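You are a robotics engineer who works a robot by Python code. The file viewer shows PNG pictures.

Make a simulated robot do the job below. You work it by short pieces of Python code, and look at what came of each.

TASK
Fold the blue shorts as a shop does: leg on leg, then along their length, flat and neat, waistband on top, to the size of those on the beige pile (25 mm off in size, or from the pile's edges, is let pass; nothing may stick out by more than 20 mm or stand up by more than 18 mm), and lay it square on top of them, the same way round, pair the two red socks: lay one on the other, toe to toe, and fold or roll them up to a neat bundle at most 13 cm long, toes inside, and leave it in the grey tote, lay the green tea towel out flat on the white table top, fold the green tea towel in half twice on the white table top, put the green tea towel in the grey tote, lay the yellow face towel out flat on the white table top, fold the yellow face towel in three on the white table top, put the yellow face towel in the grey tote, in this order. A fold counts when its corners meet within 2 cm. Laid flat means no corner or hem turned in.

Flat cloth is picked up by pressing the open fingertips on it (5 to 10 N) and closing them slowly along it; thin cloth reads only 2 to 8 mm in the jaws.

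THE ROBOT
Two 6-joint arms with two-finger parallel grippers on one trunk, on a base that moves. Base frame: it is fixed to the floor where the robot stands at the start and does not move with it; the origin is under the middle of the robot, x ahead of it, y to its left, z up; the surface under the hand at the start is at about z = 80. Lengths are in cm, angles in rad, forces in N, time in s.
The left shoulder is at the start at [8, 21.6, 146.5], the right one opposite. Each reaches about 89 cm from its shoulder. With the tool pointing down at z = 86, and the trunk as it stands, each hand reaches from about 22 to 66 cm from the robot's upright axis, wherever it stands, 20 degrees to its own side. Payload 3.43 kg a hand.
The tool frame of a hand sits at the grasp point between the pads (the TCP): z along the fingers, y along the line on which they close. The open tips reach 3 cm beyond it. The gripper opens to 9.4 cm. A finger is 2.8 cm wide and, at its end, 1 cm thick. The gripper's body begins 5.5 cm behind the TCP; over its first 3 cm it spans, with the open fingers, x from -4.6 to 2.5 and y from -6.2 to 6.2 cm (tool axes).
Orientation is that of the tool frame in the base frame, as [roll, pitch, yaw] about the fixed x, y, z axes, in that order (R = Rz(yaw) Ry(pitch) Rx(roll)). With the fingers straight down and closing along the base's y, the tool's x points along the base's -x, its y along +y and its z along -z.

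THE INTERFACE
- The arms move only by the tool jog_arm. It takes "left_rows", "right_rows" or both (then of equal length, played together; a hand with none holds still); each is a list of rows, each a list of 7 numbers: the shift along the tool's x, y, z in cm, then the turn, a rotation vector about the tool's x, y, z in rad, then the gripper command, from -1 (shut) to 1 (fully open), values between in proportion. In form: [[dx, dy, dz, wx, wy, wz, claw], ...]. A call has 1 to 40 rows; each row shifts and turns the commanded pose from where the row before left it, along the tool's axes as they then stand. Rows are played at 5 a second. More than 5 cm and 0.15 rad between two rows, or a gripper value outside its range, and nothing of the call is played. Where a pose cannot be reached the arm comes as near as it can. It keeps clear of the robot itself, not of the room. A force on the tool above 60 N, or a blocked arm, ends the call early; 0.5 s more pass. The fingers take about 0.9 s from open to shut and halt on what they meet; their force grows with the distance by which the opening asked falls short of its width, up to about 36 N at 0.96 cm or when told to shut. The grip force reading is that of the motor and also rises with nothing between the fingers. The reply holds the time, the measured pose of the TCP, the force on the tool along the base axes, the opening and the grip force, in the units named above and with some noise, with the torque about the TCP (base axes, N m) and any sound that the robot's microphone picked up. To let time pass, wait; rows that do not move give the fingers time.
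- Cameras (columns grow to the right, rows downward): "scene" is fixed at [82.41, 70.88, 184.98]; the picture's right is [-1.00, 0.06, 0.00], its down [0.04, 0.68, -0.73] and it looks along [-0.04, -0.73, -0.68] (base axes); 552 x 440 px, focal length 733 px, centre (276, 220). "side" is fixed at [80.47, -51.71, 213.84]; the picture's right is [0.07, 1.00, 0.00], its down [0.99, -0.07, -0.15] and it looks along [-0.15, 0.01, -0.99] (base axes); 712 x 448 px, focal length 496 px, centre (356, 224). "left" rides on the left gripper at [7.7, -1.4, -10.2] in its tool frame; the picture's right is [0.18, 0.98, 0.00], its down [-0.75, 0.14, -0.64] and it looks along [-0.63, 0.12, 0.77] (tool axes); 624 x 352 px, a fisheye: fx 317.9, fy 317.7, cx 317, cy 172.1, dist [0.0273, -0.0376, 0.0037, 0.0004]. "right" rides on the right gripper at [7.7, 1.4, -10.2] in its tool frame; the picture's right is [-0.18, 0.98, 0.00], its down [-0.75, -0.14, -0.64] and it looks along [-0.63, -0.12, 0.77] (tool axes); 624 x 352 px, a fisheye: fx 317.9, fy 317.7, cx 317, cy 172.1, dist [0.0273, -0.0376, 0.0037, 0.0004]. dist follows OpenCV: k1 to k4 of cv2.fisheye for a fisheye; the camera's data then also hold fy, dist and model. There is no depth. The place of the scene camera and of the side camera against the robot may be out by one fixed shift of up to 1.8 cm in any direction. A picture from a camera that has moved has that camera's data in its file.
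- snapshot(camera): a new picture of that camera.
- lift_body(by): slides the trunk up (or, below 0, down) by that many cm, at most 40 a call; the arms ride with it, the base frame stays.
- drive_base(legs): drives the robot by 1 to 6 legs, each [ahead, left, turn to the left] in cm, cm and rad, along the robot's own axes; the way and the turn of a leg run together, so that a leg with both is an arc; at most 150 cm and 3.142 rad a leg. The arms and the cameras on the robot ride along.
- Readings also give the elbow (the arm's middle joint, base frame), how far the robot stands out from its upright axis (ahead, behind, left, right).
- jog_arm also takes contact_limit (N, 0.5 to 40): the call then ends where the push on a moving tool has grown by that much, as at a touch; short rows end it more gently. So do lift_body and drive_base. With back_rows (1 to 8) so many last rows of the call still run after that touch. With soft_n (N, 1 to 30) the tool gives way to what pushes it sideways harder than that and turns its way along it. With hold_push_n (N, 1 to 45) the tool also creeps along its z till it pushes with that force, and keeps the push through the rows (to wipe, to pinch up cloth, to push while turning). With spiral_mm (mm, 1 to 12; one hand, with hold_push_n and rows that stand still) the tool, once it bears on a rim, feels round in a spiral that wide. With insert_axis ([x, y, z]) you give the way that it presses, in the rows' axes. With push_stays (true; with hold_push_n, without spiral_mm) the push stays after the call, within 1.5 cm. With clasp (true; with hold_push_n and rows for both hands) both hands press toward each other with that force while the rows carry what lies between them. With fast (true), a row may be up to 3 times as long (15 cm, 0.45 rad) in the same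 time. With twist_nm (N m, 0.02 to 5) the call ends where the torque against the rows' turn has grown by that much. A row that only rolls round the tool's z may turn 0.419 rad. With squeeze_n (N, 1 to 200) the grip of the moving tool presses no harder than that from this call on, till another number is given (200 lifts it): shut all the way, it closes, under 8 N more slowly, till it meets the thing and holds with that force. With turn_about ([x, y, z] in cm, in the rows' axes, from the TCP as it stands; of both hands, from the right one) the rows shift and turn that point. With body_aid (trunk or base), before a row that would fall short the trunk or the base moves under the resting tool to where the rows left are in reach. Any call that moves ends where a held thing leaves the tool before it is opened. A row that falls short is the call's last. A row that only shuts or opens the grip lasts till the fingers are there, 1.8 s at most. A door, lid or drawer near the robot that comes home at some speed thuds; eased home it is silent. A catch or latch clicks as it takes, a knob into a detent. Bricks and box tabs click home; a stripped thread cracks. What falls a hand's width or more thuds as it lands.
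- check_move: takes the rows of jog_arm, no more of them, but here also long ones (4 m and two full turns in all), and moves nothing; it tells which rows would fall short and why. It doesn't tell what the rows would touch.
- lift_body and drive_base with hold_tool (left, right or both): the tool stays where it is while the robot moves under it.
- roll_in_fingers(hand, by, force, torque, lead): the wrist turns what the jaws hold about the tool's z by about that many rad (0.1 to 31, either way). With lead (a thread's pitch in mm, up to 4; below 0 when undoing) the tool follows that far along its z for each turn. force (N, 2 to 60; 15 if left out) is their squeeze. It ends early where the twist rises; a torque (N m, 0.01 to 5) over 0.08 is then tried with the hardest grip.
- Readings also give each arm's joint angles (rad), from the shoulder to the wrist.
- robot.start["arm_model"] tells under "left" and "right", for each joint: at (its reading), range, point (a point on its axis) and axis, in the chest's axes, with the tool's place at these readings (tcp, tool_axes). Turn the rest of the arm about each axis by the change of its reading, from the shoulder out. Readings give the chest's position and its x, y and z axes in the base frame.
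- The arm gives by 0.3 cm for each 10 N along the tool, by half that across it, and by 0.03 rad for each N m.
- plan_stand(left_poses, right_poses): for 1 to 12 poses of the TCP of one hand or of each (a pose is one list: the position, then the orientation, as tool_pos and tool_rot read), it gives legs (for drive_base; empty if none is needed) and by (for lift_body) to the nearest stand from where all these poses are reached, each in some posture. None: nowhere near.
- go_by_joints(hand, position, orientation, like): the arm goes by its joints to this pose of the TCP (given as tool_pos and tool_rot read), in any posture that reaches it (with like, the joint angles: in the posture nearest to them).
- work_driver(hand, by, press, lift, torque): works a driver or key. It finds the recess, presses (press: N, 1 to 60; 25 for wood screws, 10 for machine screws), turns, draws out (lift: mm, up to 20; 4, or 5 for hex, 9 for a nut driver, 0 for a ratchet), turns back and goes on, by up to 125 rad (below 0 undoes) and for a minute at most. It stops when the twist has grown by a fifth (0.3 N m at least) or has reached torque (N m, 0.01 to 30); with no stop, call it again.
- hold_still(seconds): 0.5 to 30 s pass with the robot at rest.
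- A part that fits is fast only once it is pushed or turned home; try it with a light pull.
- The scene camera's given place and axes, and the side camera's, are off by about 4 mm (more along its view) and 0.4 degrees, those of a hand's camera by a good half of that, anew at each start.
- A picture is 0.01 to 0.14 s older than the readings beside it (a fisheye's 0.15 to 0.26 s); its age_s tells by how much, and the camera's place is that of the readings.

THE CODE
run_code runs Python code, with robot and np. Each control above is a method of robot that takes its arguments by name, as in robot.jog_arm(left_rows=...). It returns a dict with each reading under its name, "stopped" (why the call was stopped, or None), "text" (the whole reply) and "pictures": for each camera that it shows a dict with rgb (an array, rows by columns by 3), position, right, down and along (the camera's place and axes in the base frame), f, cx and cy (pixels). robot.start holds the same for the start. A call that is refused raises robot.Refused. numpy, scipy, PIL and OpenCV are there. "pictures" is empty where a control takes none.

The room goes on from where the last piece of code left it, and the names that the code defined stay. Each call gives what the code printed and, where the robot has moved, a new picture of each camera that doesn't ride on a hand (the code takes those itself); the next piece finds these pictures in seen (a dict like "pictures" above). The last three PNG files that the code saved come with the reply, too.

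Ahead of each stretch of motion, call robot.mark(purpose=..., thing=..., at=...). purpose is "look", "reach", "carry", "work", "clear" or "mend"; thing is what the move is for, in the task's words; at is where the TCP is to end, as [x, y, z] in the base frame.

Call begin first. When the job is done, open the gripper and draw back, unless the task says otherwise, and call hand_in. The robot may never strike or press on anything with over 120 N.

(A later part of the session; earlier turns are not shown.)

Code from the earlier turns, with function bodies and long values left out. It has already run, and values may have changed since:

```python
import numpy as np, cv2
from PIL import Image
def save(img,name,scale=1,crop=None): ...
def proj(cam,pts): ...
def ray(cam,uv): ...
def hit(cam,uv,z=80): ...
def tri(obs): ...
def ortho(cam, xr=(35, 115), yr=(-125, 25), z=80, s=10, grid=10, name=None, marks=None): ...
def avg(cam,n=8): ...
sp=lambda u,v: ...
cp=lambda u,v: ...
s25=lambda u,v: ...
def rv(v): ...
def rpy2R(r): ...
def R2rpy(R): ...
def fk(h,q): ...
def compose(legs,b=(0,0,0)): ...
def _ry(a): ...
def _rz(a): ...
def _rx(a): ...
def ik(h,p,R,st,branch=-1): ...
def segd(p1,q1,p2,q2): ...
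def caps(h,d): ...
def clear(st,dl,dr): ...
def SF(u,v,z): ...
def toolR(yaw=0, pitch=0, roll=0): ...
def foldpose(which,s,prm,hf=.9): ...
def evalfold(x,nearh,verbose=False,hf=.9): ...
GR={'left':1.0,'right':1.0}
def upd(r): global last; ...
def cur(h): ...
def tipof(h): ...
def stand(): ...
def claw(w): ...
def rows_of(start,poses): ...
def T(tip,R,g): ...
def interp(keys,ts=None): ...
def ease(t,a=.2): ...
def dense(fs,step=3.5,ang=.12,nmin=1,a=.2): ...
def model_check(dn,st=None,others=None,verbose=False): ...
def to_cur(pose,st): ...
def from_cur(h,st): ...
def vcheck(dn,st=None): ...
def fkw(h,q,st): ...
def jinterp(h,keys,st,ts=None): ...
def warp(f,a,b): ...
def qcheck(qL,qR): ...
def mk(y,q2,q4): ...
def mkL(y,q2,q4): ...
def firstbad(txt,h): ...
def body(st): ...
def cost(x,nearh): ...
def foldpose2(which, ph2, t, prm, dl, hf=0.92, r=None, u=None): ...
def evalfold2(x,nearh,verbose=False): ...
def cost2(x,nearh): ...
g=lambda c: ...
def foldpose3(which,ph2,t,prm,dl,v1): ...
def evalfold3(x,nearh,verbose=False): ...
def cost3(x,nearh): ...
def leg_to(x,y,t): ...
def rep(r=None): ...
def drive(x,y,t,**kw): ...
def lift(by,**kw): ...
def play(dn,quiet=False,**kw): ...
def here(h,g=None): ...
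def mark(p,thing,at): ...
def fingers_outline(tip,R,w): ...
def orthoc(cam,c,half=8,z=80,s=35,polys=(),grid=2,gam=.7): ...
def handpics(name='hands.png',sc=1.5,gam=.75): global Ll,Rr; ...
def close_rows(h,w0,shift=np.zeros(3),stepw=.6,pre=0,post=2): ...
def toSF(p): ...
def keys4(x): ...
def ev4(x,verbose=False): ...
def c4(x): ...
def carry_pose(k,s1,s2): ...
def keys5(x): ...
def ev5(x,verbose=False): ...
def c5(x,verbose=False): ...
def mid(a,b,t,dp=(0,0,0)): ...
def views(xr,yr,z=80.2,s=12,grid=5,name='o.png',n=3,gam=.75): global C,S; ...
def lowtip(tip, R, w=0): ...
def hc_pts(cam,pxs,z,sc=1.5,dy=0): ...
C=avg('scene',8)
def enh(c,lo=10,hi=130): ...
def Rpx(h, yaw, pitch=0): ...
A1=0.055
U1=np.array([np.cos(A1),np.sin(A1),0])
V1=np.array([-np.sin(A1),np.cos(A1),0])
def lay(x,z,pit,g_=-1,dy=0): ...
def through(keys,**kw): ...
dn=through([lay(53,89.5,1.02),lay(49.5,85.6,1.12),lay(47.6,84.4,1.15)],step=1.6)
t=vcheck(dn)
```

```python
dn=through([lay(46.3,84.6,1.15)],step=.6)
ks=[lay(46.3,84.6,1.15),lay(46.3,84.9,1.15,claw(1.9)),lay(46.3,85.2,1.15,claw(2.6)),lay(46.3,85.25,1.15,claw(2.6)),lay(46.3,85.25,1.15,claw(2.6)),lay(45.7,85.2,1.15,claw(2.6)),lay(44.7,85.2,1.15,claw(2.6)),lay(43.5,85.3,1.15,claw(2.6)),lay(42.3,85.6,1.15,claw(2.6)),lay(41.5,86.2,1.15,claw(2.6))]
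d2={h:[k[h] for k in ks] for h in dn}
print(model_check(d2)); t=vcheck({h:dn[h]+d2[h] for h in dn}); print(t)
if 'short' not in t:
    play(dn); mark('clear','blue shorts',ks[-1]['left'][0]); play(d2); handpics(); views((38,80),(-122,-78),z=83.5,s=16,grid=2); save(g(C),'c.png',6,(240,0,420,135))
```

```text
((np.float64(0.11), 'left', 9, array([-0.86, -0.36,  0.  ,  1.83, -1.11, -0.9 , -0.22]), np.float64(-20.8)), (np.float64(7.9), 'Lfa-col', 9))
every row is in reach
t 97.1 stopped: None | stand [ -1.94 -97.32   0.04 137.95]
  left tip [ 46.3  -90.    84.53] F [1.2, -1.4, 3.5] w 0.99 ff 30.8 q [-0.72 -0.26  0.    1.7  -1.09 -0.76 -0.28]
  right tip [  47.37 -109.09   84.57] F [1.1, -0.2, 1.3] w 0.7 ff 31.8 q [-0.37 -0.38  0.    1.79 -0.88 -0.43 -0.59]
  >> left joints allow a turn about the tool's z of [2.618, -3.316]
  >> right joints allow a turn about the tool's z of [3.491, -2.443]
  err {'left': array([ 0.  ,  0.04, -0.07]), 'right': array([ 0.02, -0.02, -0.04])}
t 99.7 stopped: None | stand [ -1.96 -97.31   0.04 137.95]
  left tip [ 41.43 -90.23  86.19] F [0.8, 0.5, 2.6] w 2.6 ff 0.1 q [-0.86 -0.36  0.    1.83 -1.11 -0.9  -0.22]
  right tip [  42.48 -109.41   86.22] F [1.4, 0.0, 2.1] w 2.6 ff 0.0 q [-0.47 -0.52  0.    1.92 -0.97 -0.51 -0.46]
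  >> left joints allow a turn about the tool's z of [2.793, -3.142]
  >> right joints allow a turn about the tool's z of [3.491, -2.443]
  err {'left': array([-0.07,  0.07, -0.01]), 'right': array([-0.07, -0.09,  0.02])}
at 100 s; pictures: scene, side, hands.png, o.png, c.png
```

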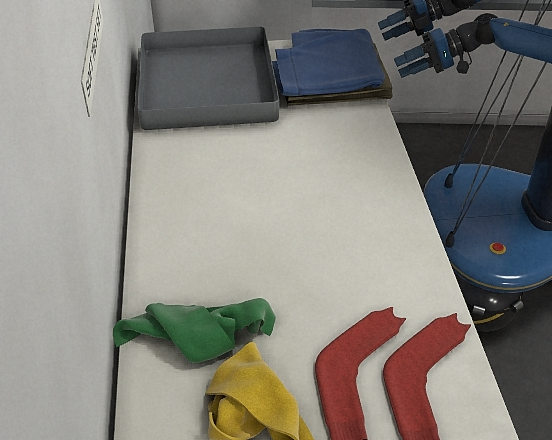

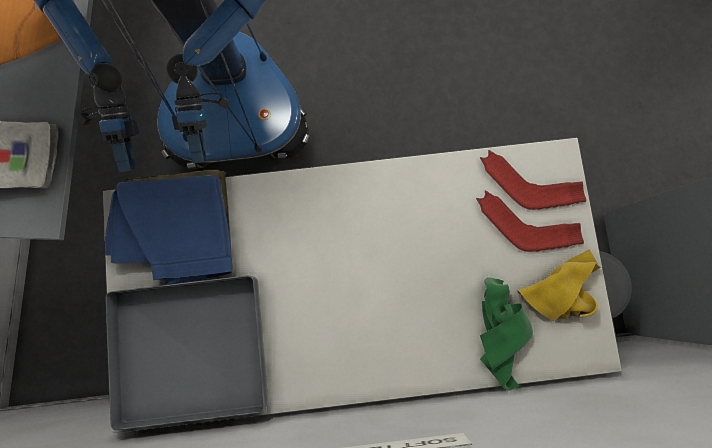

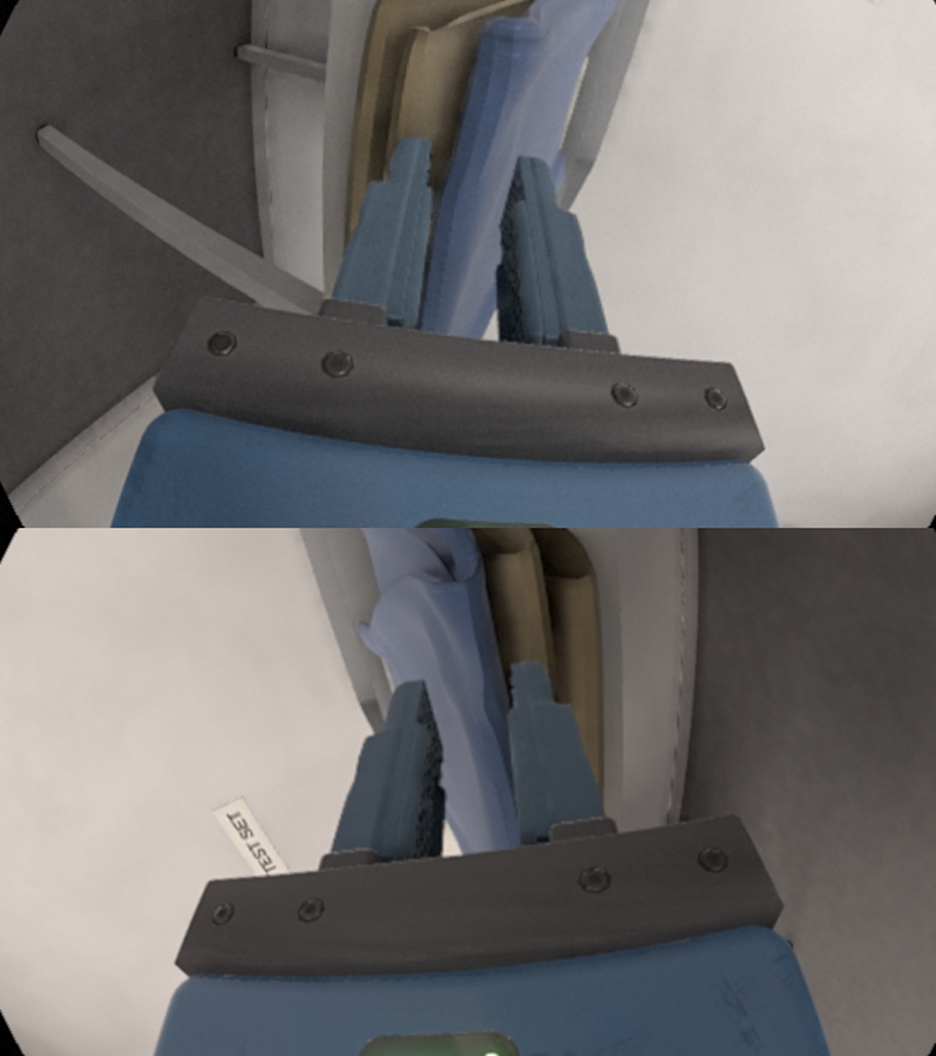

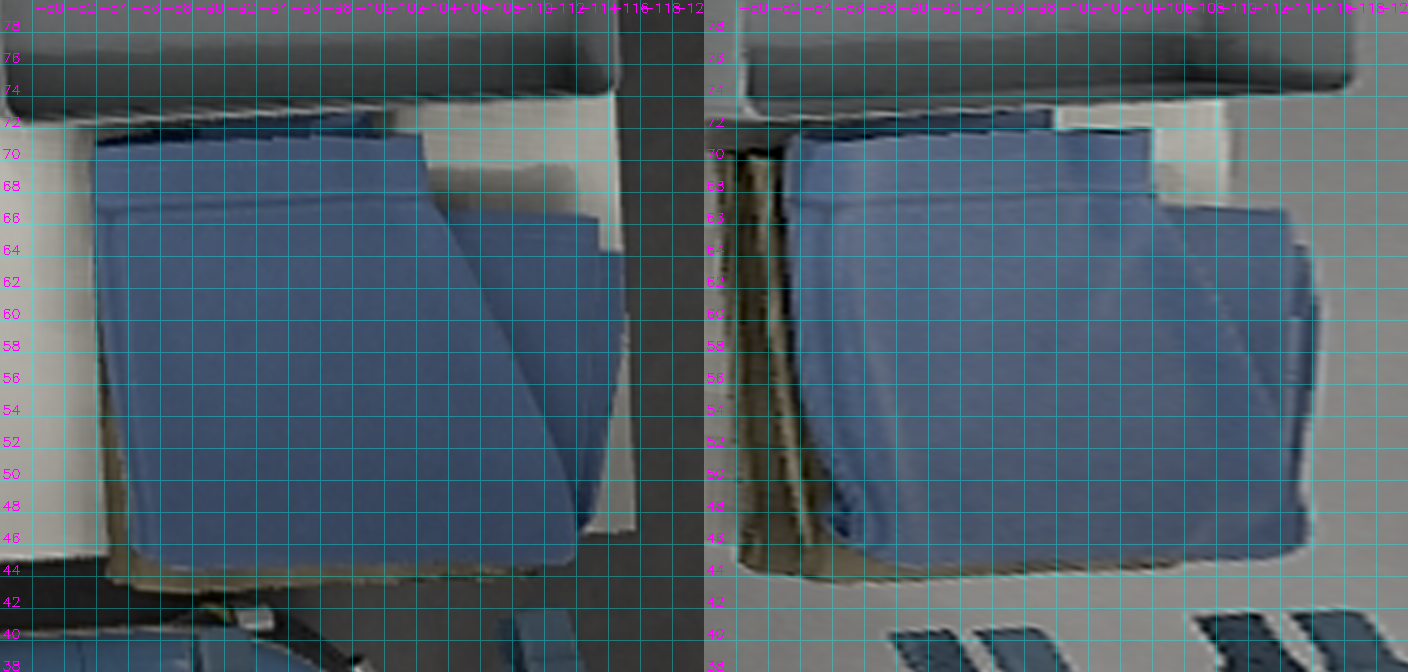

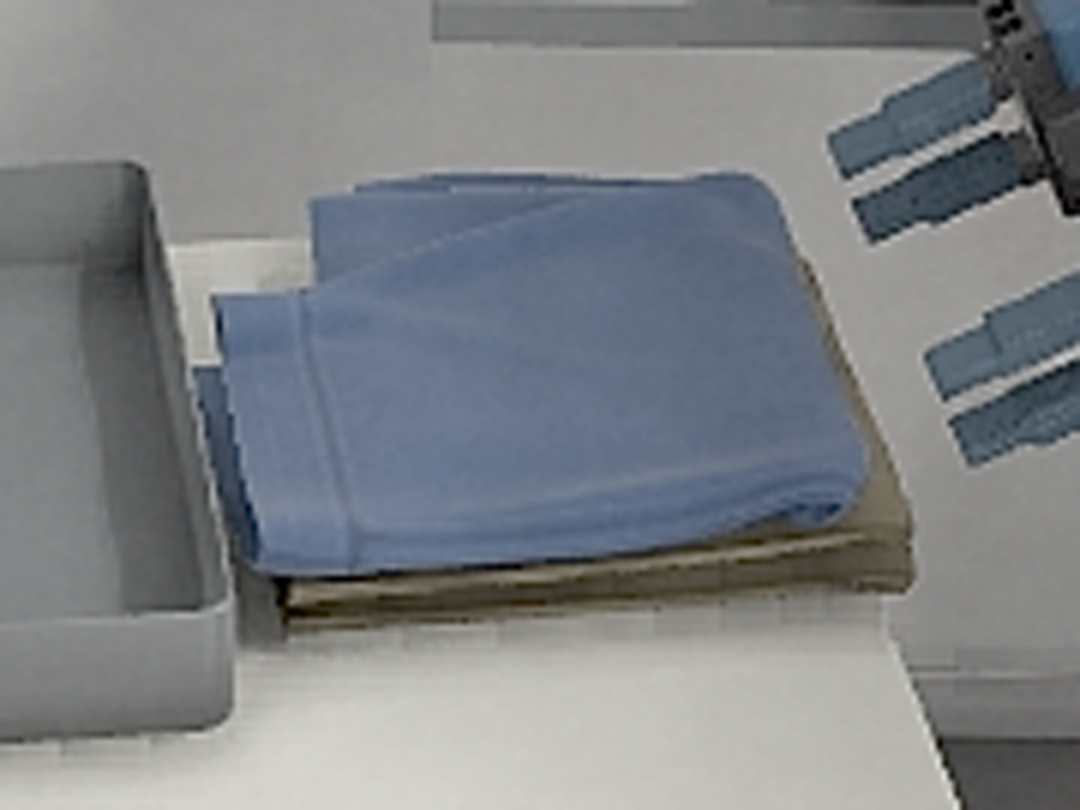

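```python
Ll=avg('left',8); Rr=avg('right',8); S=avg('side',16); C=avg('scene',16)
a=cv2.rotate(enh(Ll,10,200).astype(np.uint8)[0:240,190:430],cv2.ROTATE_90_COUNTERCLOCKWISE); b=cv2.rotate(enh(Rr,10,200).astype(np.uint8)[0:240,200:440],cv2.ROTATE_90_CLOCKWISE)
save(np.hstack([b,a]),'h.png',3.5)
cc=dict(S); cc['rgb']=enh(S,10,170); a=ortho(cc,(40,76),(-121,-81),83,24,2)
cc=dict(C); cc['rgb']=enh(C,10,170); b=ortho(cc,(40,76),(-121,-81),83,24,2)
Image.fromarray(np.hstack([a,b])).save('o.png')
```

```text
at 100 s; pictures: h.png, o.png
```

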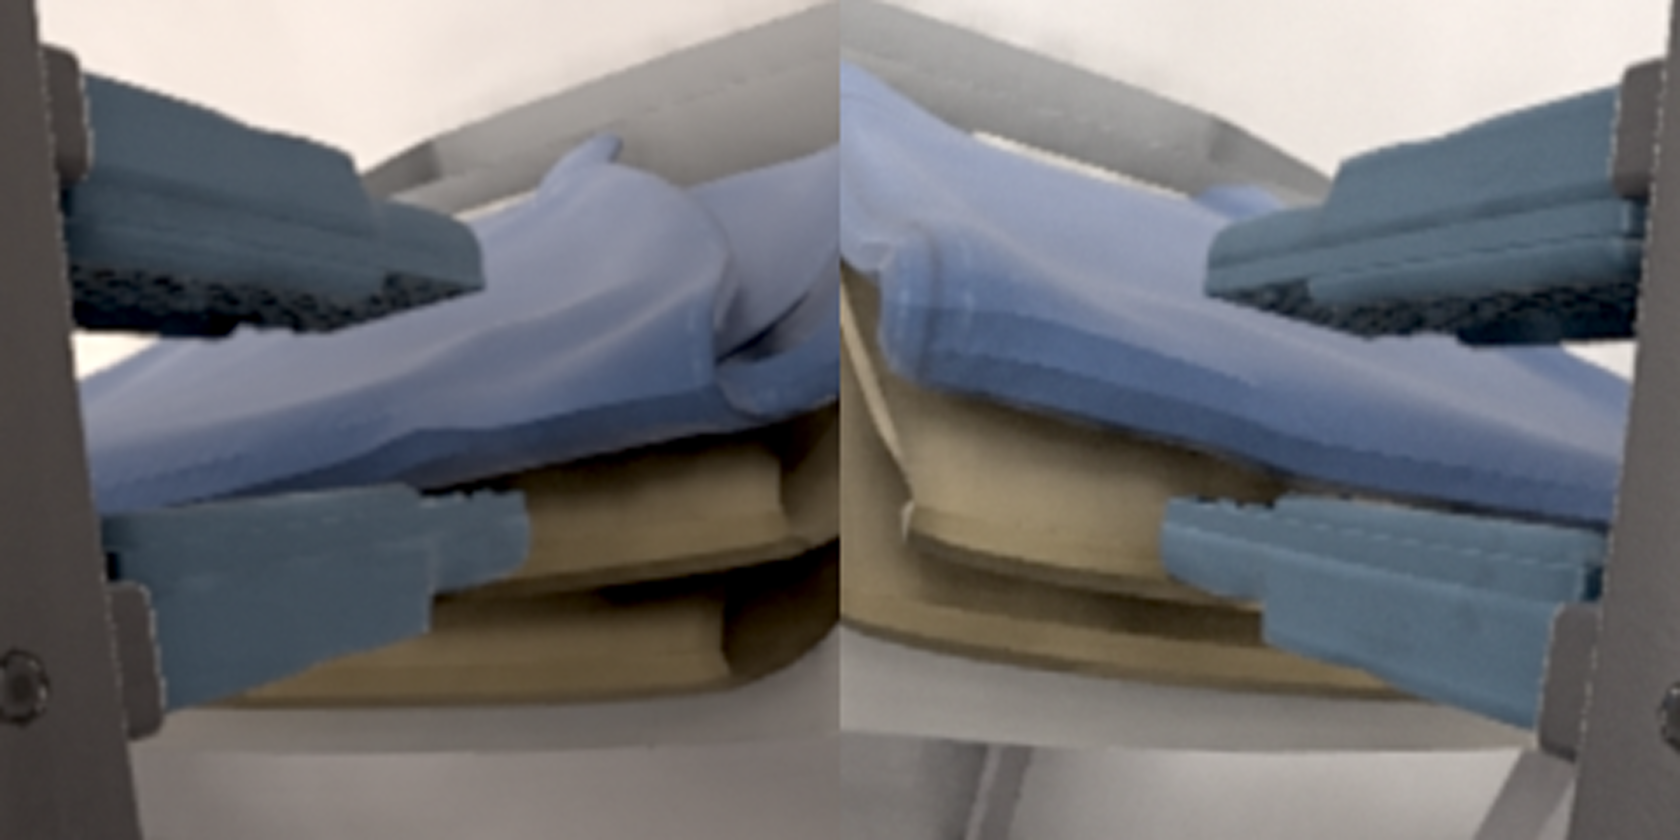

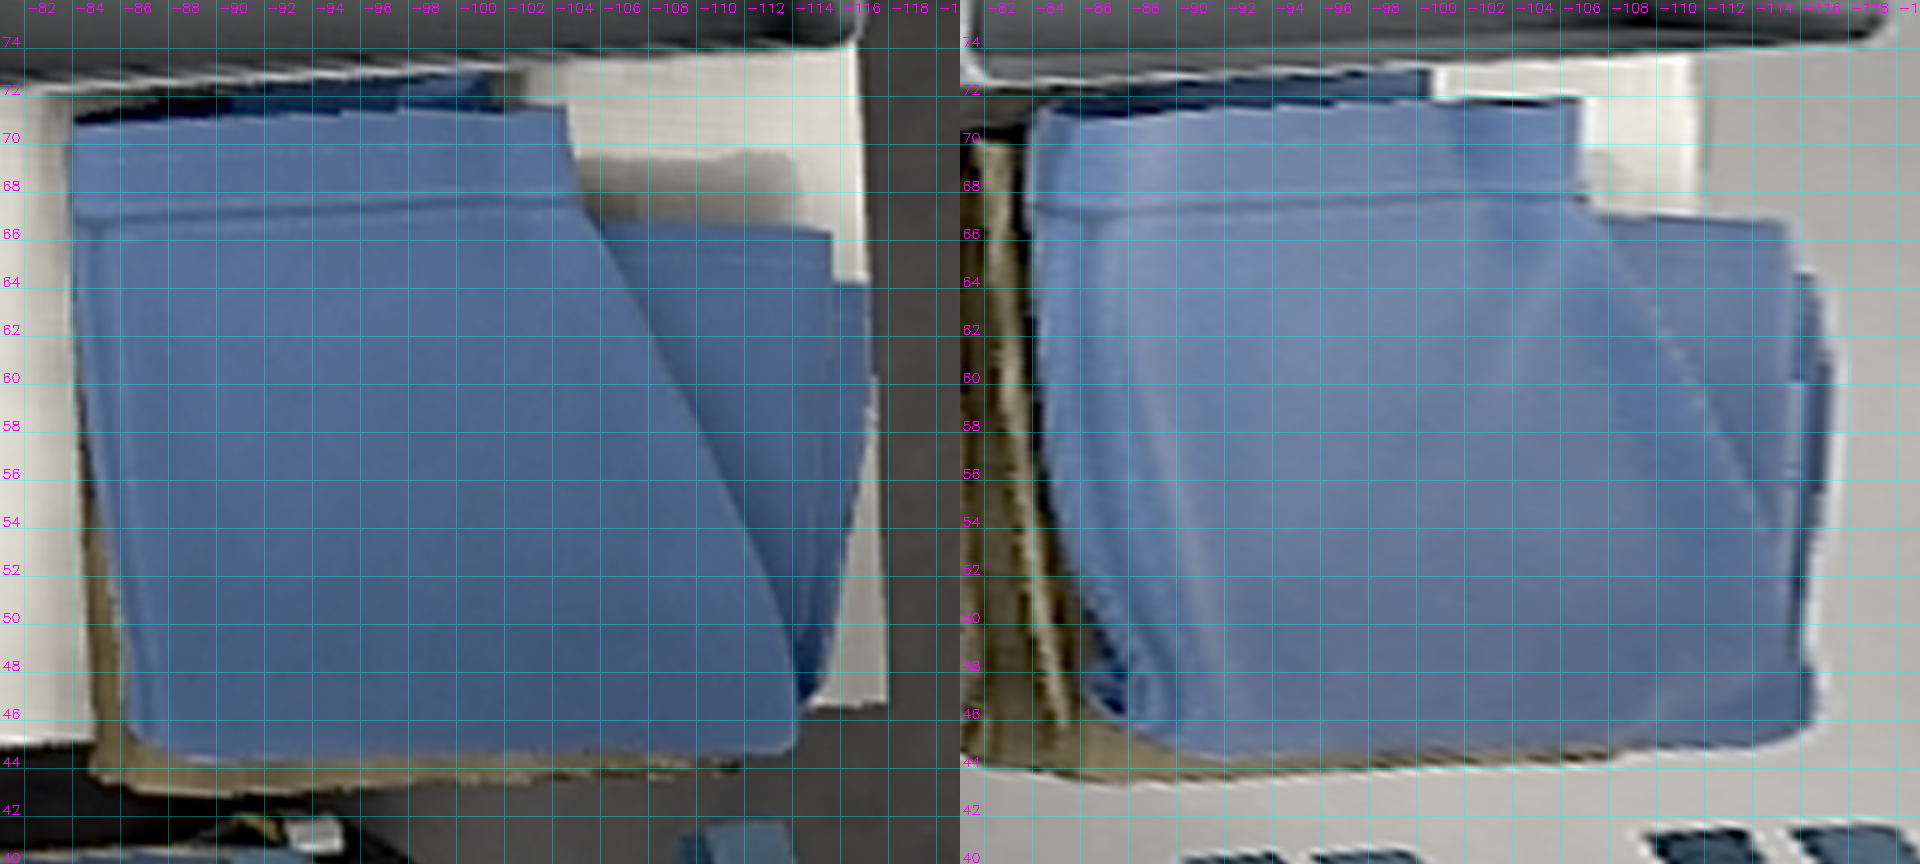

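```python
# zoomed-picture pixel -> camera pixel
def rz_(u,v): return (200+(v+.5)/3.5-.5, 239-((u+.5)/3.5-.5))
def lz_(u,v): return (190+239-((v+.5)/3.5-.5), ((u-840)+.5)/3.5-.5)
def op(cam,x,y,z): return tuple(proj(cam,[x,y,z]))
print('waist corner',tri([(Rr,rz_(618,138)),(S,op(S,71.6,-104.6,83)),(C,op(C,71.9,-106.8,83))]))
def along(cam,uv,xs):
    w=ray(cam,uv); p=cam['position']; return [(p+w*(x-p[0])/w[0]).round(1) for x in xs]
for n,c,uv in (('ear top',Rr,rz_(610,165)),('ear right',Rr,rz_(728,250)),('ear bottom',Rr,rz_(750,420)),('R fold tip',Rr,rz_(715,385)),('pile tip R',Rr,rz_(790,545)),('L top',Ll,lz_(920,225)),('L tip',Ll,lz_(885,300)),('L bottom',Ll,lz_(900,378)),('L ridge',Ll,lz_(860,65)),('pile tipL',Ll,lz_(905,520))):
    print(n,along(c,uv,(43,45,47,50,55,62,70)))
```

```text
waist corner (array([  71.93588845, -103.23356482,   85.4877263 ]), [np.float64(0.23852107568602535), np.float64(0.36696222892936575), np.float64(0.4216794018475082)])
ear top [array([  43. , -113.1,   88.6]), array([  45. , -112.4,   88.4]), array([  47. , -111.6,   88.1]), array([  50. , -110.5,   87.7]), array([  55. , -108.7,   87. ]), array([  62. , -106.1,   86.1]), array([  70. , -103.1,   85. ])]
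ear right [array([  43. , -114.2,   87.3]), array([  45. , -113.6,   86.8]), array([  47. , -113. ,   86.3]), array([  50. , -112.2,   85.6]), array([  55. , -110.7,   84.4]), array([  62. , -108.7,   82.7]), array([  70. , -106.5,   80.8])]
ear bottom [array([  43. , -113.8,   85.1]), array([  45. , -113.2,   84.3]), array([  47. , -112.6,   83.5]), array([  50. , -111.6,   82.2]), array([  55. , -110. ,   80.2]), array([  62. , -107.9,   77.3]), array([  70. , -105.3,   74. ])]
R fold tip [array([  43. , -113.5,   85.7]), array([  45. , -112.8,   84.9]), array([  47. , -112.1,   84.2]), array([  50. , -111.1,   83.1]), array([  55. , -109.4,   81.2]), array([  62. , -107.1,   78.7]), array([  70. , -104.3,   75.7])]
pile tip R [array([  43. , -113.9,   83.3]), array([  45. , -113.3,   82.2]), array([  47. , -112.7,   81.1]), array([  50. , -111.8,   79.4]), array([  55. , -110.2,   76.6]), array([  62. , -108.1,   72.8]), array([  70. , -105.6,   68.3])]
L top [array([ 43. , -85.3,  86.9]), array([ 45. , -85.6,  86.4]), array([ 47. , -85.9,  86. ]), array([ 50. , -86.3,  85.2]), array([ 55. , -87.1,  84.1]), array([ 62. , -88.1,  82.4]), array([ 70. , -89.2,  80.5])]
L tip [array([ 43. , -85.2,  85.8]), array([ 45. , -85.4,  85.2]), array([ 47. , -85.7,  84.5]), array([ 50. , -86.1,  83.6]), array([ 55. , -86.7,  82. ]), array([ 62. , -87.7,  79.8]), array([ 70. , -88.7,  77.3])]
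L bottom [array([ 43. , -85.7,  84.8]), array([ 45., -86.,  84.]), array([ 47. , -86.3,  83.2]), array([ 50. , -86.8,  82.1]), array([ 55. , -87.6,  80.2]), array([ 62. , -88.8,  77.5]), array([ 70. , -90.1,  74.4])]
L ridge [array([ 43. , -83.9,  88.7]), array([ 45. , -84. ,  88.4]), array([ 47. , -84.1,  88.2]), array([ 50. , -84.2,  87.9]), array([ 55. , -84.5,  87.3]), array([ 62. , -84.8,  86.5]), array([ 70. , -85.2,  85.5])]
pile tipL [array([ 43. , -86.2,  82.6]), array([ 45. , -86.7,  81.6]), array([ 47. , -87.1,  80.5]), array([ 50. , -87.7,  78.9]), array([ 55. , -88.7,  76.3]), array([ 62. , -90.2,  72.5]), array([ 70. , -91.8,  68.3])]
at 100 s; pictures: none, as the robot has not moved
```

```python
kL=[here('left'),T([44,-89.5,90],Rpx('left',.08,.8),claw(4)),T([50.5,-88,90],Rpx('left',.12,.1),claw(7.5)),T([51.3,-87.8,86],Rpx('left',.12,0),claw(7.5))]
kR=[here('right'),T([45,-109.5,90],Rpx('right',.1,.8),claw(4)),T([51,-110,90],Rpx('right',.27,.1),claw(7.5)),T([51.7,-110,86],Rpx('right',.27,0),claw(7.5))]
dn=dense({'left':interp(kL),'right':interp(kR)},step=3,ang=.14); print(len(dn['left']),model_check(dn)); t=vcheck(dn); print(t)
if 'short' not in t:
    mark('work','blue shorts',kL[-1][0])
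    play(dn); play({h:[here(h)]*9 for h in dn},hold_push_n=8); handpics()
```

```text
12 ((np.float64(0.11), 'right', 9, array([-0.14,  0.26,  0.  ,  1.7 ,  0.01, -1.9 , -1.65]), np.float64(-17.9)), (np.float64(8.0), 'Lfa-col', 0))
every row is in reach
t 102.5 stopped: None | stand [ -1.94 -97.32   0.04 137.95]
  left tip [ 51.29 -87.88  85.96] F [-2.2, 0.7, 0.4] w 7.5 ff 0.0 q [-0.31  0.36  0.    1.46 -0.   -1.82 -1.19]
  right tip [  51.68 -109.94   85.93] F [-0.2, 0.8, -0.6] w 7.5 ff 0.1 q [-0.14  0.29  0.    1.55  0.   -1.85 -1.66]
  >> left joints allow a turn about the tool's z of [1.745, -4.189]
  >> right joints allow a turn about the tool's z of [4.538, -1.222]
  err {'left': array([ 0.  , -0.09, -0.04]), 'right': array([-0.01,  0.06, -0.07])}
t 104.4 stopped: None | stand [ -2.09 -97.34   0.04 137.96]
  left tip [ 51.23 -87.93  84.18] F [-0.8, 0.0, 5.7] w 7.52 ff 0.0 q [-0.31  0.36  0.    1.4   0.   -1.76 -1.19]
  right tip [  51.62 -109.95   84.18] F [-0.1, -0.5, 6.4] w 7.48 ff 0.1 q [-0.14  0.29  0.    1.51  0.   -1.8  -1.66]
  >> left_mean force [-1.22, 0.35, 1.78]
  >> right_mean force [-0.22, -0.59, 1.74]
  >> left joints allow a turn about the tool's z of [1.745, -4.189]
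  >> right joints allow a turn about the tool's z of [4.538, -1.222]
  err {'left': array([-0.06, -0.04, -1.78]), 'right': array([-0.06, -0.01, -1.75])}
at 104 s; pictures: scene, side, hands.png
```

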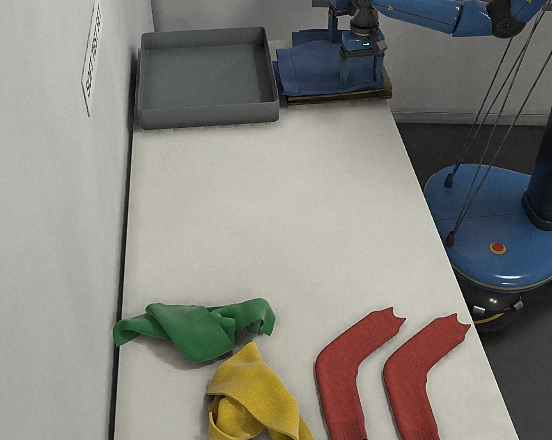

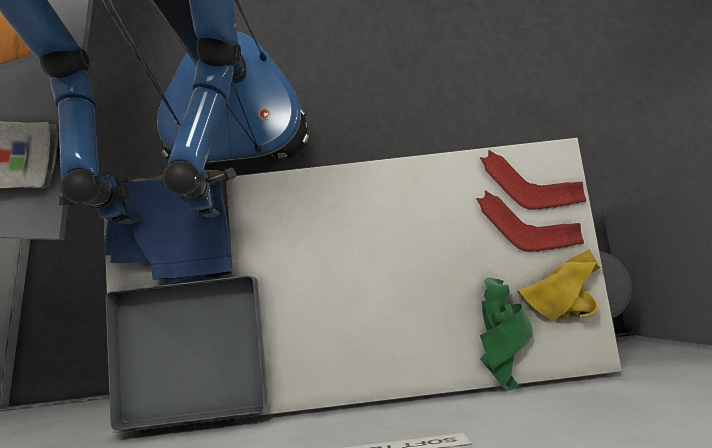

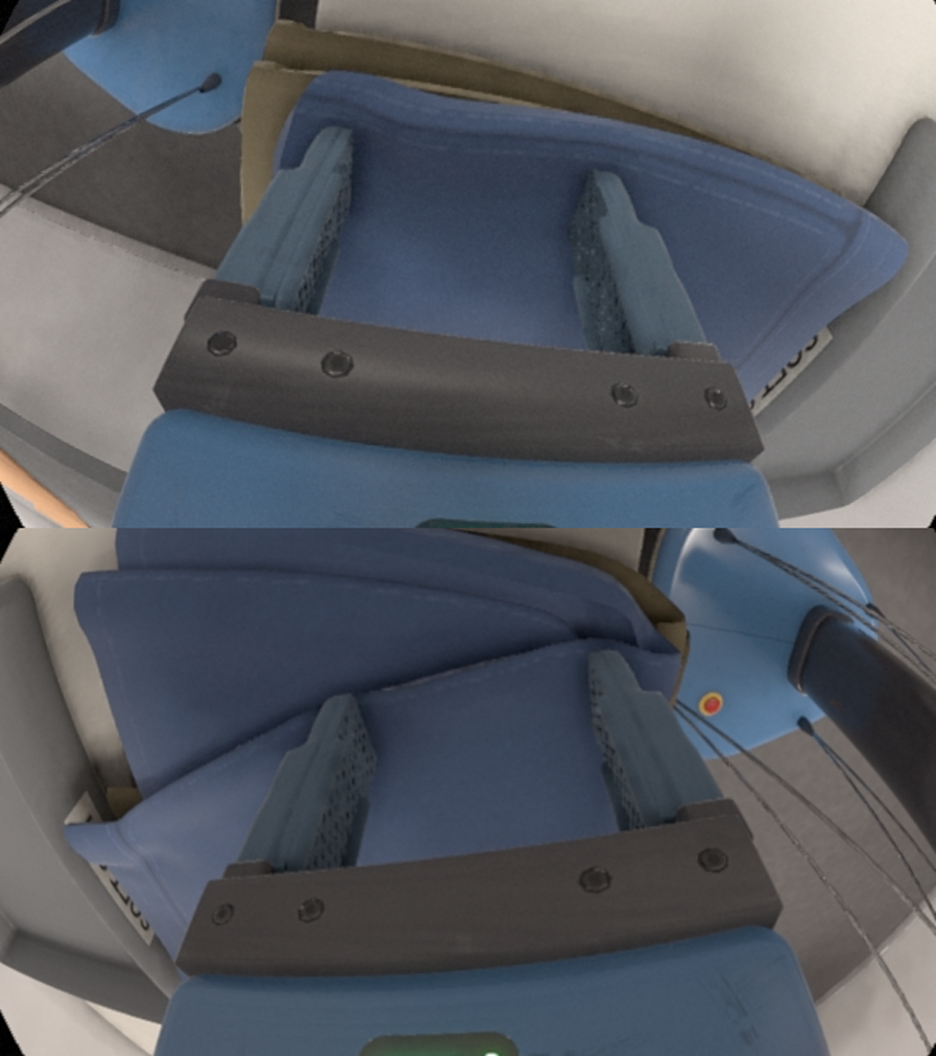

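```python
play({h:[(cur(h)[0]+[0,0,.3],cur(h)[1],GR[h]),(cur(h)[0]+[0,0,.55],cur(h)[1],GR[h])] for h in ('left','right')})
dz={h:84.47-tipof(h)[2] for h in ('left','right')}
play({h:[(cur(h)[0]+np.array([-1.1,.35,0])*t+[0,0,dz[h]],cur(h)[1],GR[h]) for t in (0,.2,.45,.7,.9,1)] for h in ('left','right')})
handpics()
def pileview(n=10,z=83):
    global S,C
    S=avg('side',n); C=avg('scene',n)
    cc=dict(S); cc['rgb']=enh(S,10,170); a=ortho(cc,(40,76),(-121,-81),z,22,2)
    cc=dict(C); cc['rgb']=enh(C,10,170); b=ortho(cc,(40,76),(-121,-81),z,22,2)
    Image.fromarray(np.hstack([a,b])).save('o.png')
pileview()
```

```text
t 105.8 stopped: None | stand [ -1.98 -97.33   0.04 137.95]
  left tip [ 51.27 -87.93  84.4 ] F [-1.3, 1.7, 0.5] w 7.5 ff 0.1 q [-0.31  0.36  0.    1.41 -0.   -1.77 -1.19]
  right tip [  51.65 -109.95   84.49] F [0.1, -0.6, 0.8] w 7.48 ff 0.0 q [-0.14  0.29  0.    1.52  0.   -1.81 -1.66]
  >> left joints allow a turn about the tool's z of [1.745, -4.189]
  >> right joints allow a turn about the tool's z of [4.538, -1.222]
  err {'left': array([ 0.04, -0.01, -0.33]), 'right': array([ 0.02,  0.  , -0.24])}
t 107.3 stopped: None | stand [ -1.94 -97.33   0.04 137.95]
  left tip [ 50.3  -87.56  84.47] F [1.7, -0.1, -0.6] w 7.5 ff 0.0 q [-0.31  0.32  0.    1.46 -0.   -1.79 -1.19]
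  right tip [  50.6  -109.52   84.4 ] F [0.9, -1.4, 1.6] w 7.5 ff 0.2 q [-0.16  0.26  0.    1.56 -0.   -1.82 -1.64]
  >> left joints allow a turn about the tool's z of [1.745, -4.189]
  >> right joints allow a turn about the tool's z of [4.538, -1.222]
  err {'left': array([0.12, 0.02, 0.  ]), 'right': array([ 0.05,  0.08, -0.07])}
at 107 s; pictures: scene, side, hands.png, o.png
```

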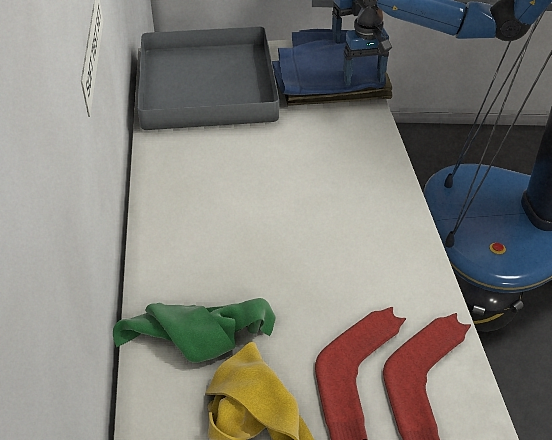

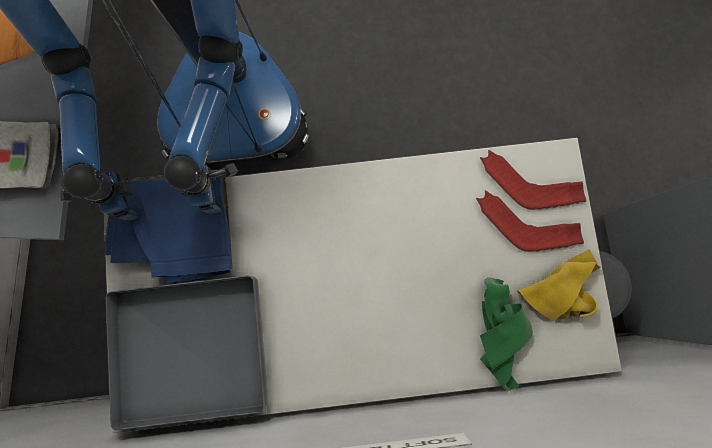

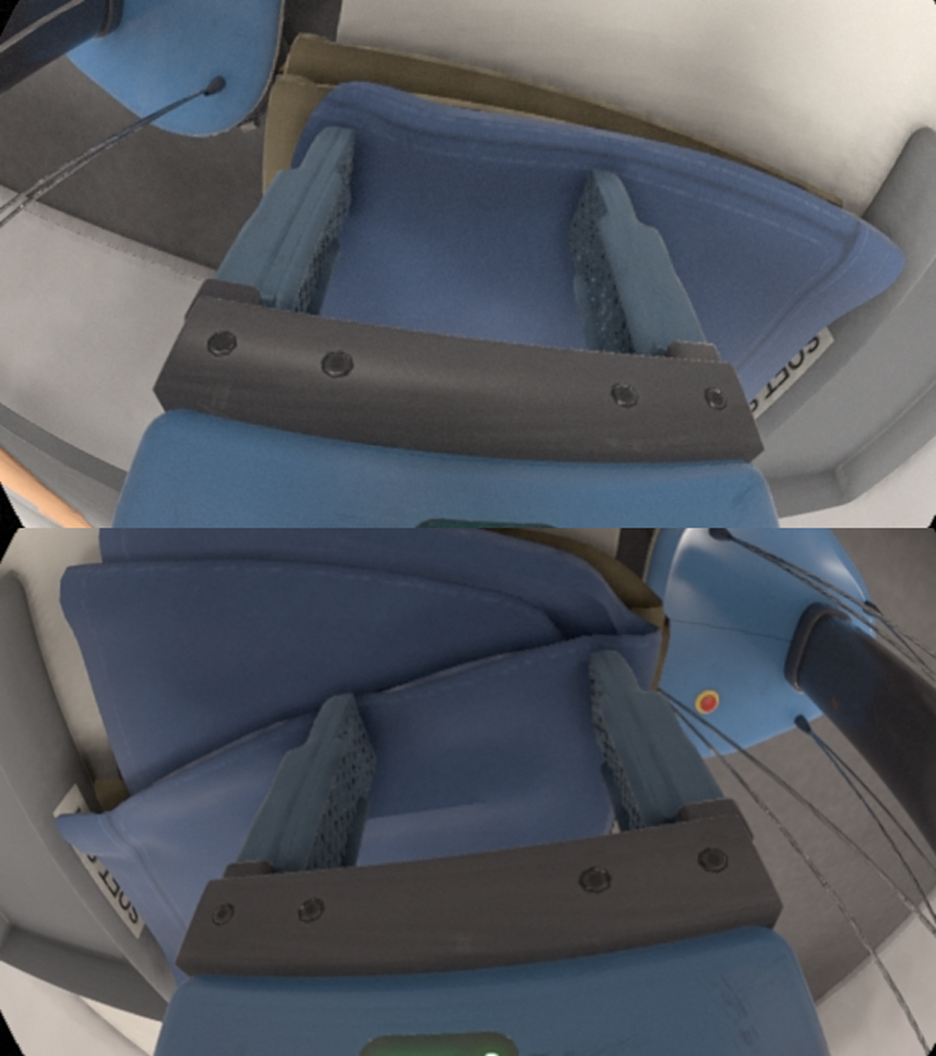

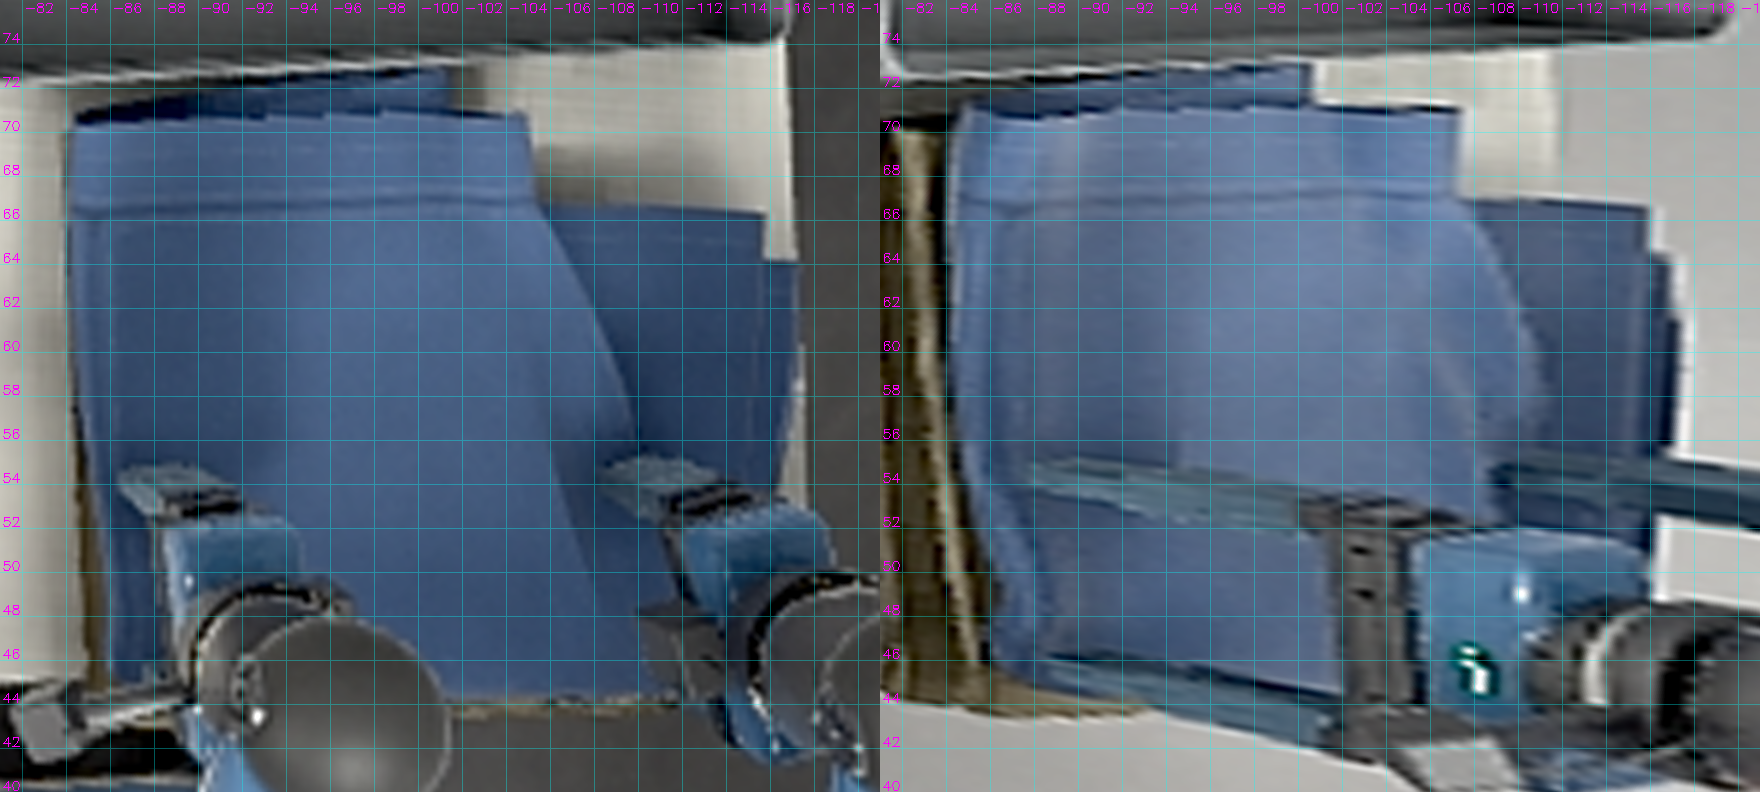

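```python
RLp=Rpx('left',.06,0); RRp=Rpx('right',A1,0)
kL=[here('left'),T([52,-87.5,87.5],RLp,claw(7.5)),T([61,-86.7,87.8],RLp,claw(7.5)),T([63.3,-86.3,85.2],RLp,claw(7.5))]
kR=[here('right'),T([52,-109,87.8],Rpx('right',.2,0),claw(7.5)),T([59,-103.5,87.8],RRp,claw(7.5)),T([60.5,-102.3,84.45],RRp,claw(7.5))]
dn=dense({'left':interp(kL),'right':interp(kR)},step=2.2); 
dn['right']+=[T([60.5+2.6*t,-102.3-.2*t,84.45],RRp,claw(7.5)) for t in (0,.12,.3,.5,.7,.88,1)]; dn['left']+=[dn['left'][-1]]*7
print(len(dn['left']),model_check(dn)); t=vcheck(dn); print(t)
if 'short' not in t:
    mark('mend','blue shorts',dn['right'][-1][0]); play(dn); handpics(); pileview()
```

```text
19 ((np.float64(0.11), 'right', 2, array([-0.17,  0.31,  0.  ,  1.59, -0.  , -1.9 , -1.58]), np.float64(-15.3)), (np.float64(7.0), 'Lgb-Rwr', 11))
every row is in reach
t 111.6 stopped: None | stand [ -1.95 -97.31   0.04 137.95]
  left tip [ 63.29 -86.24  85.09] F [-1.0, -2.3, 0.5] w 7.5 ff 0.1 q [-0.23  0.77  0.    0.74 -0.   -1.51 -1.33]
  right tip [  63.09 -102.51   84.46] F [-2.2, 0.7, 0.1] w 7.5 ff 0.5 q [-0.23  0.72  0.    0.8   0.   -1.52 -1.35]
  >> left joints allow a turn about the tool's z of [1.571, -4.189]
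  >> right joints allow a turn about the tool's z of [4.363, -1.571]
  err {'left': array([ 0.  ,  0.05, -0.11]), 'right': array([-0.01, -0.02,  0.01])}
at 112 s; pictures: scene, side, hands.png, o.png
```

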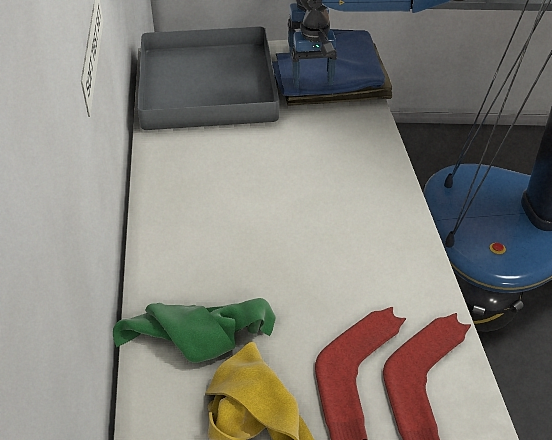

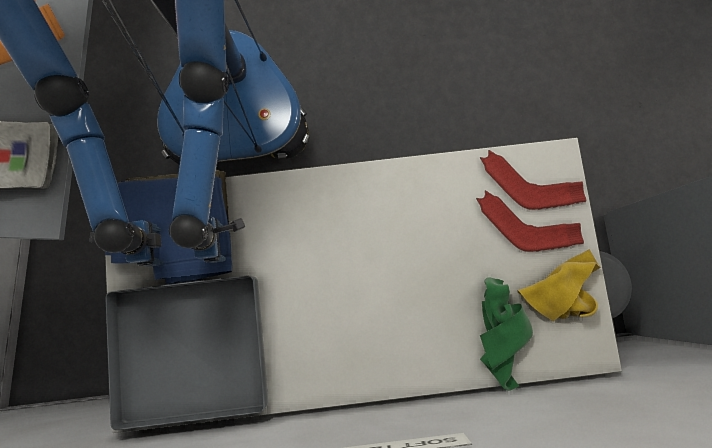

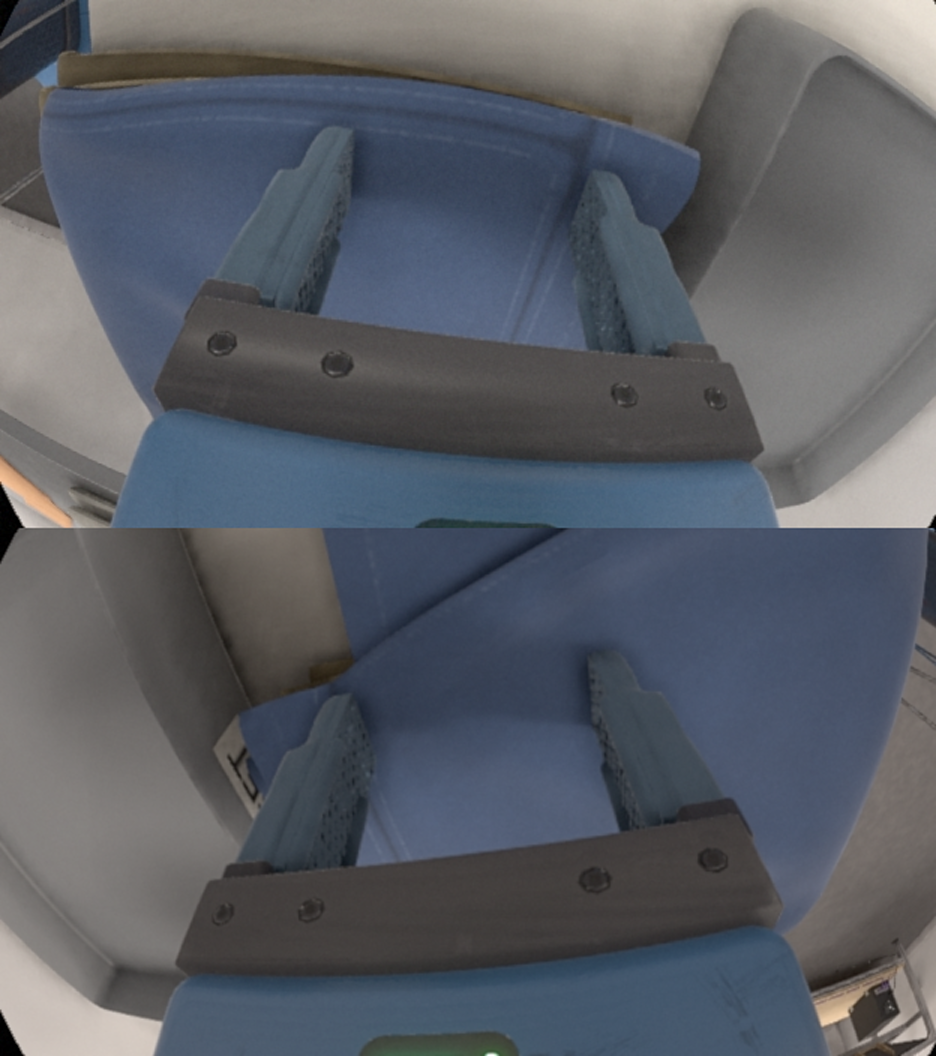

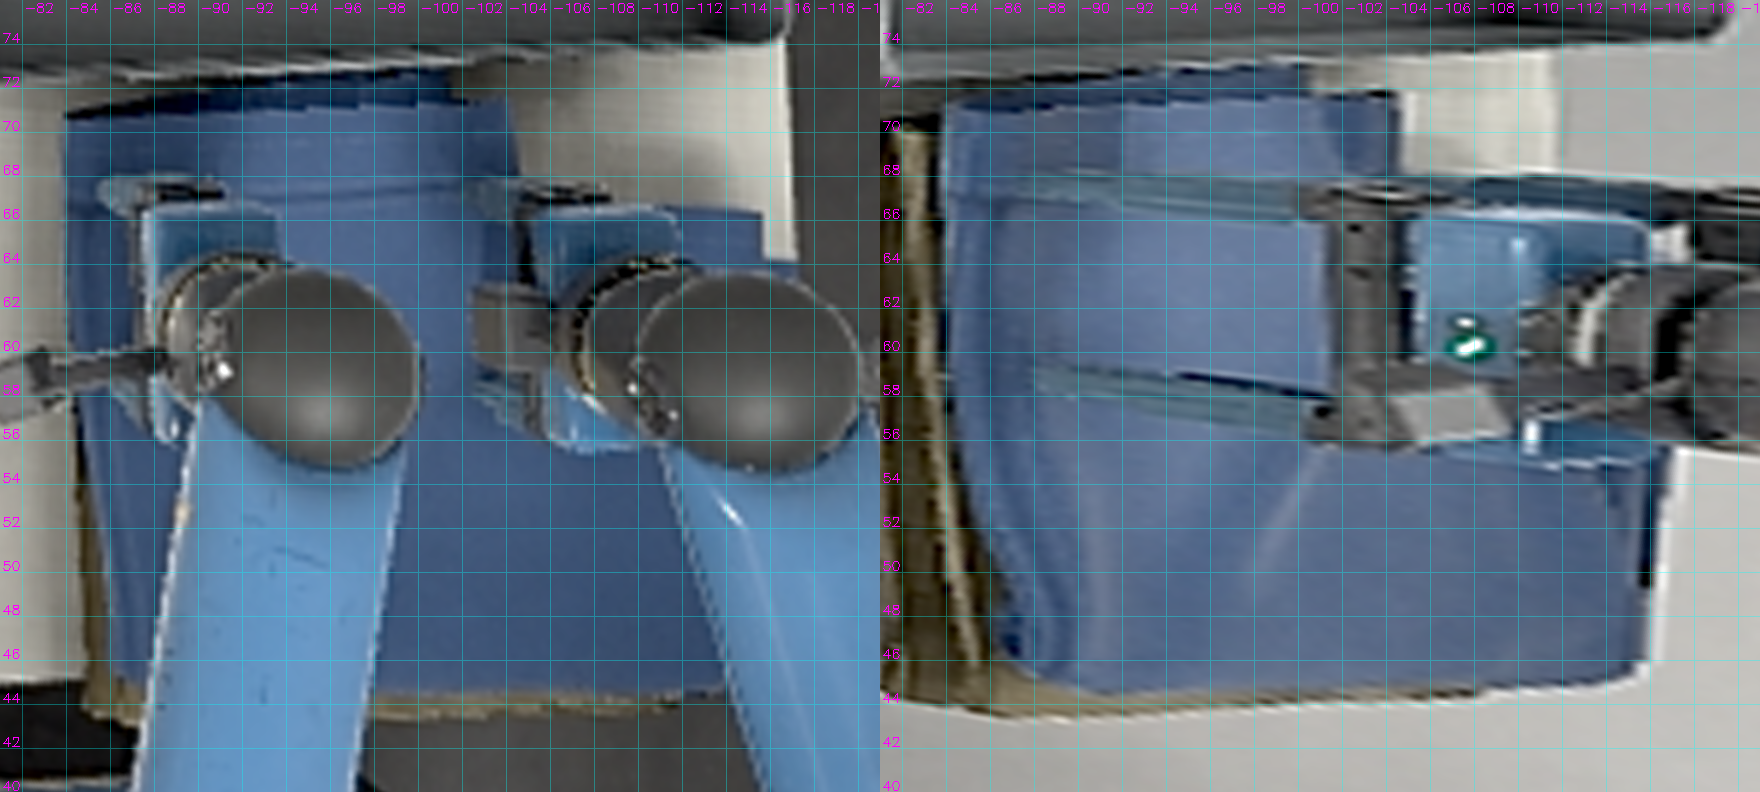

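```python
for z in (81,82,83): print(z,hc_pts(Ll,[(631,119),(60,53),(42,92)],z),hc_pts(Rr,[(309,665),(240,714),(246,760)],z,dy=528))
mark('work','blue shorts',cur('left')[0])
play({h:[here(h)]*7 for h in ('left','right')},hold_push_n=8)
```

```text
81 [array([ 69.14, -84.17,  81.  ]), array([ 42.99, -85.19,  81.  ]), array([ 41.11, -87.32,  81.  ])] [array([  69.66, -103.51,   81.  ]), array([  73.66, -101.89,   81.  ]), array([ 74.46, -99.44,  81.  ])]
82 [array([ 68.69, -83.85,  82.  ]), array([ 44.05, -84.81,  82.  ]), array([ 42.27, -86.82,  82.  ])] [array([  69.21, -103.92,   82.  ]), array([  72.97, -102.4 ,   82.  ]), array([  73.72, -100.09,   82.  ])]
83 [array([ 68.25, -83.53,  83.  ]), array([ 45.1 , -84.44,  83.  ]), array([ 43.44, -86.32,  83.  ])] [array([  68.75, -104.33,   83.  ]), array([  72.27, -102.9 ,   83.  ]), array([  72.97, -100.74,   83.  ])]
t 113.3 stopped: None | stand [ -2.12 -97.33   0.04 137.95]
  left tip [ 63.23 -86.26  83.94] F [0.1, -2.2, 4.3] w 7.5 ff 0.5 q [-0.23  0.78  0.    0.67 -0.   -1.45 -1.33]
  right tip [  63.05 -102.48   84.05] F [-1.1, 0.0, 7.2] w 7.48 ff 0.1 q [-0.23  0.74  0.    0.76  0.   -1.5  -1.35]
  >> left_mean force [-0.1, -2.2, 2.06]
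  >> right_mean force [-1.38, 0.25, 5.54]
  >> left joints allow a turn about the tool's z of [1.571, -4.189]
  >> right joints allow a turn about the tool's z of [4.363, -1.571]
  err {'left': array([-0.07, -0.02, -1.15]), 'right': array([-0.03,  0.03, -0.41])}
at 113 s; pictures: scene, side
```

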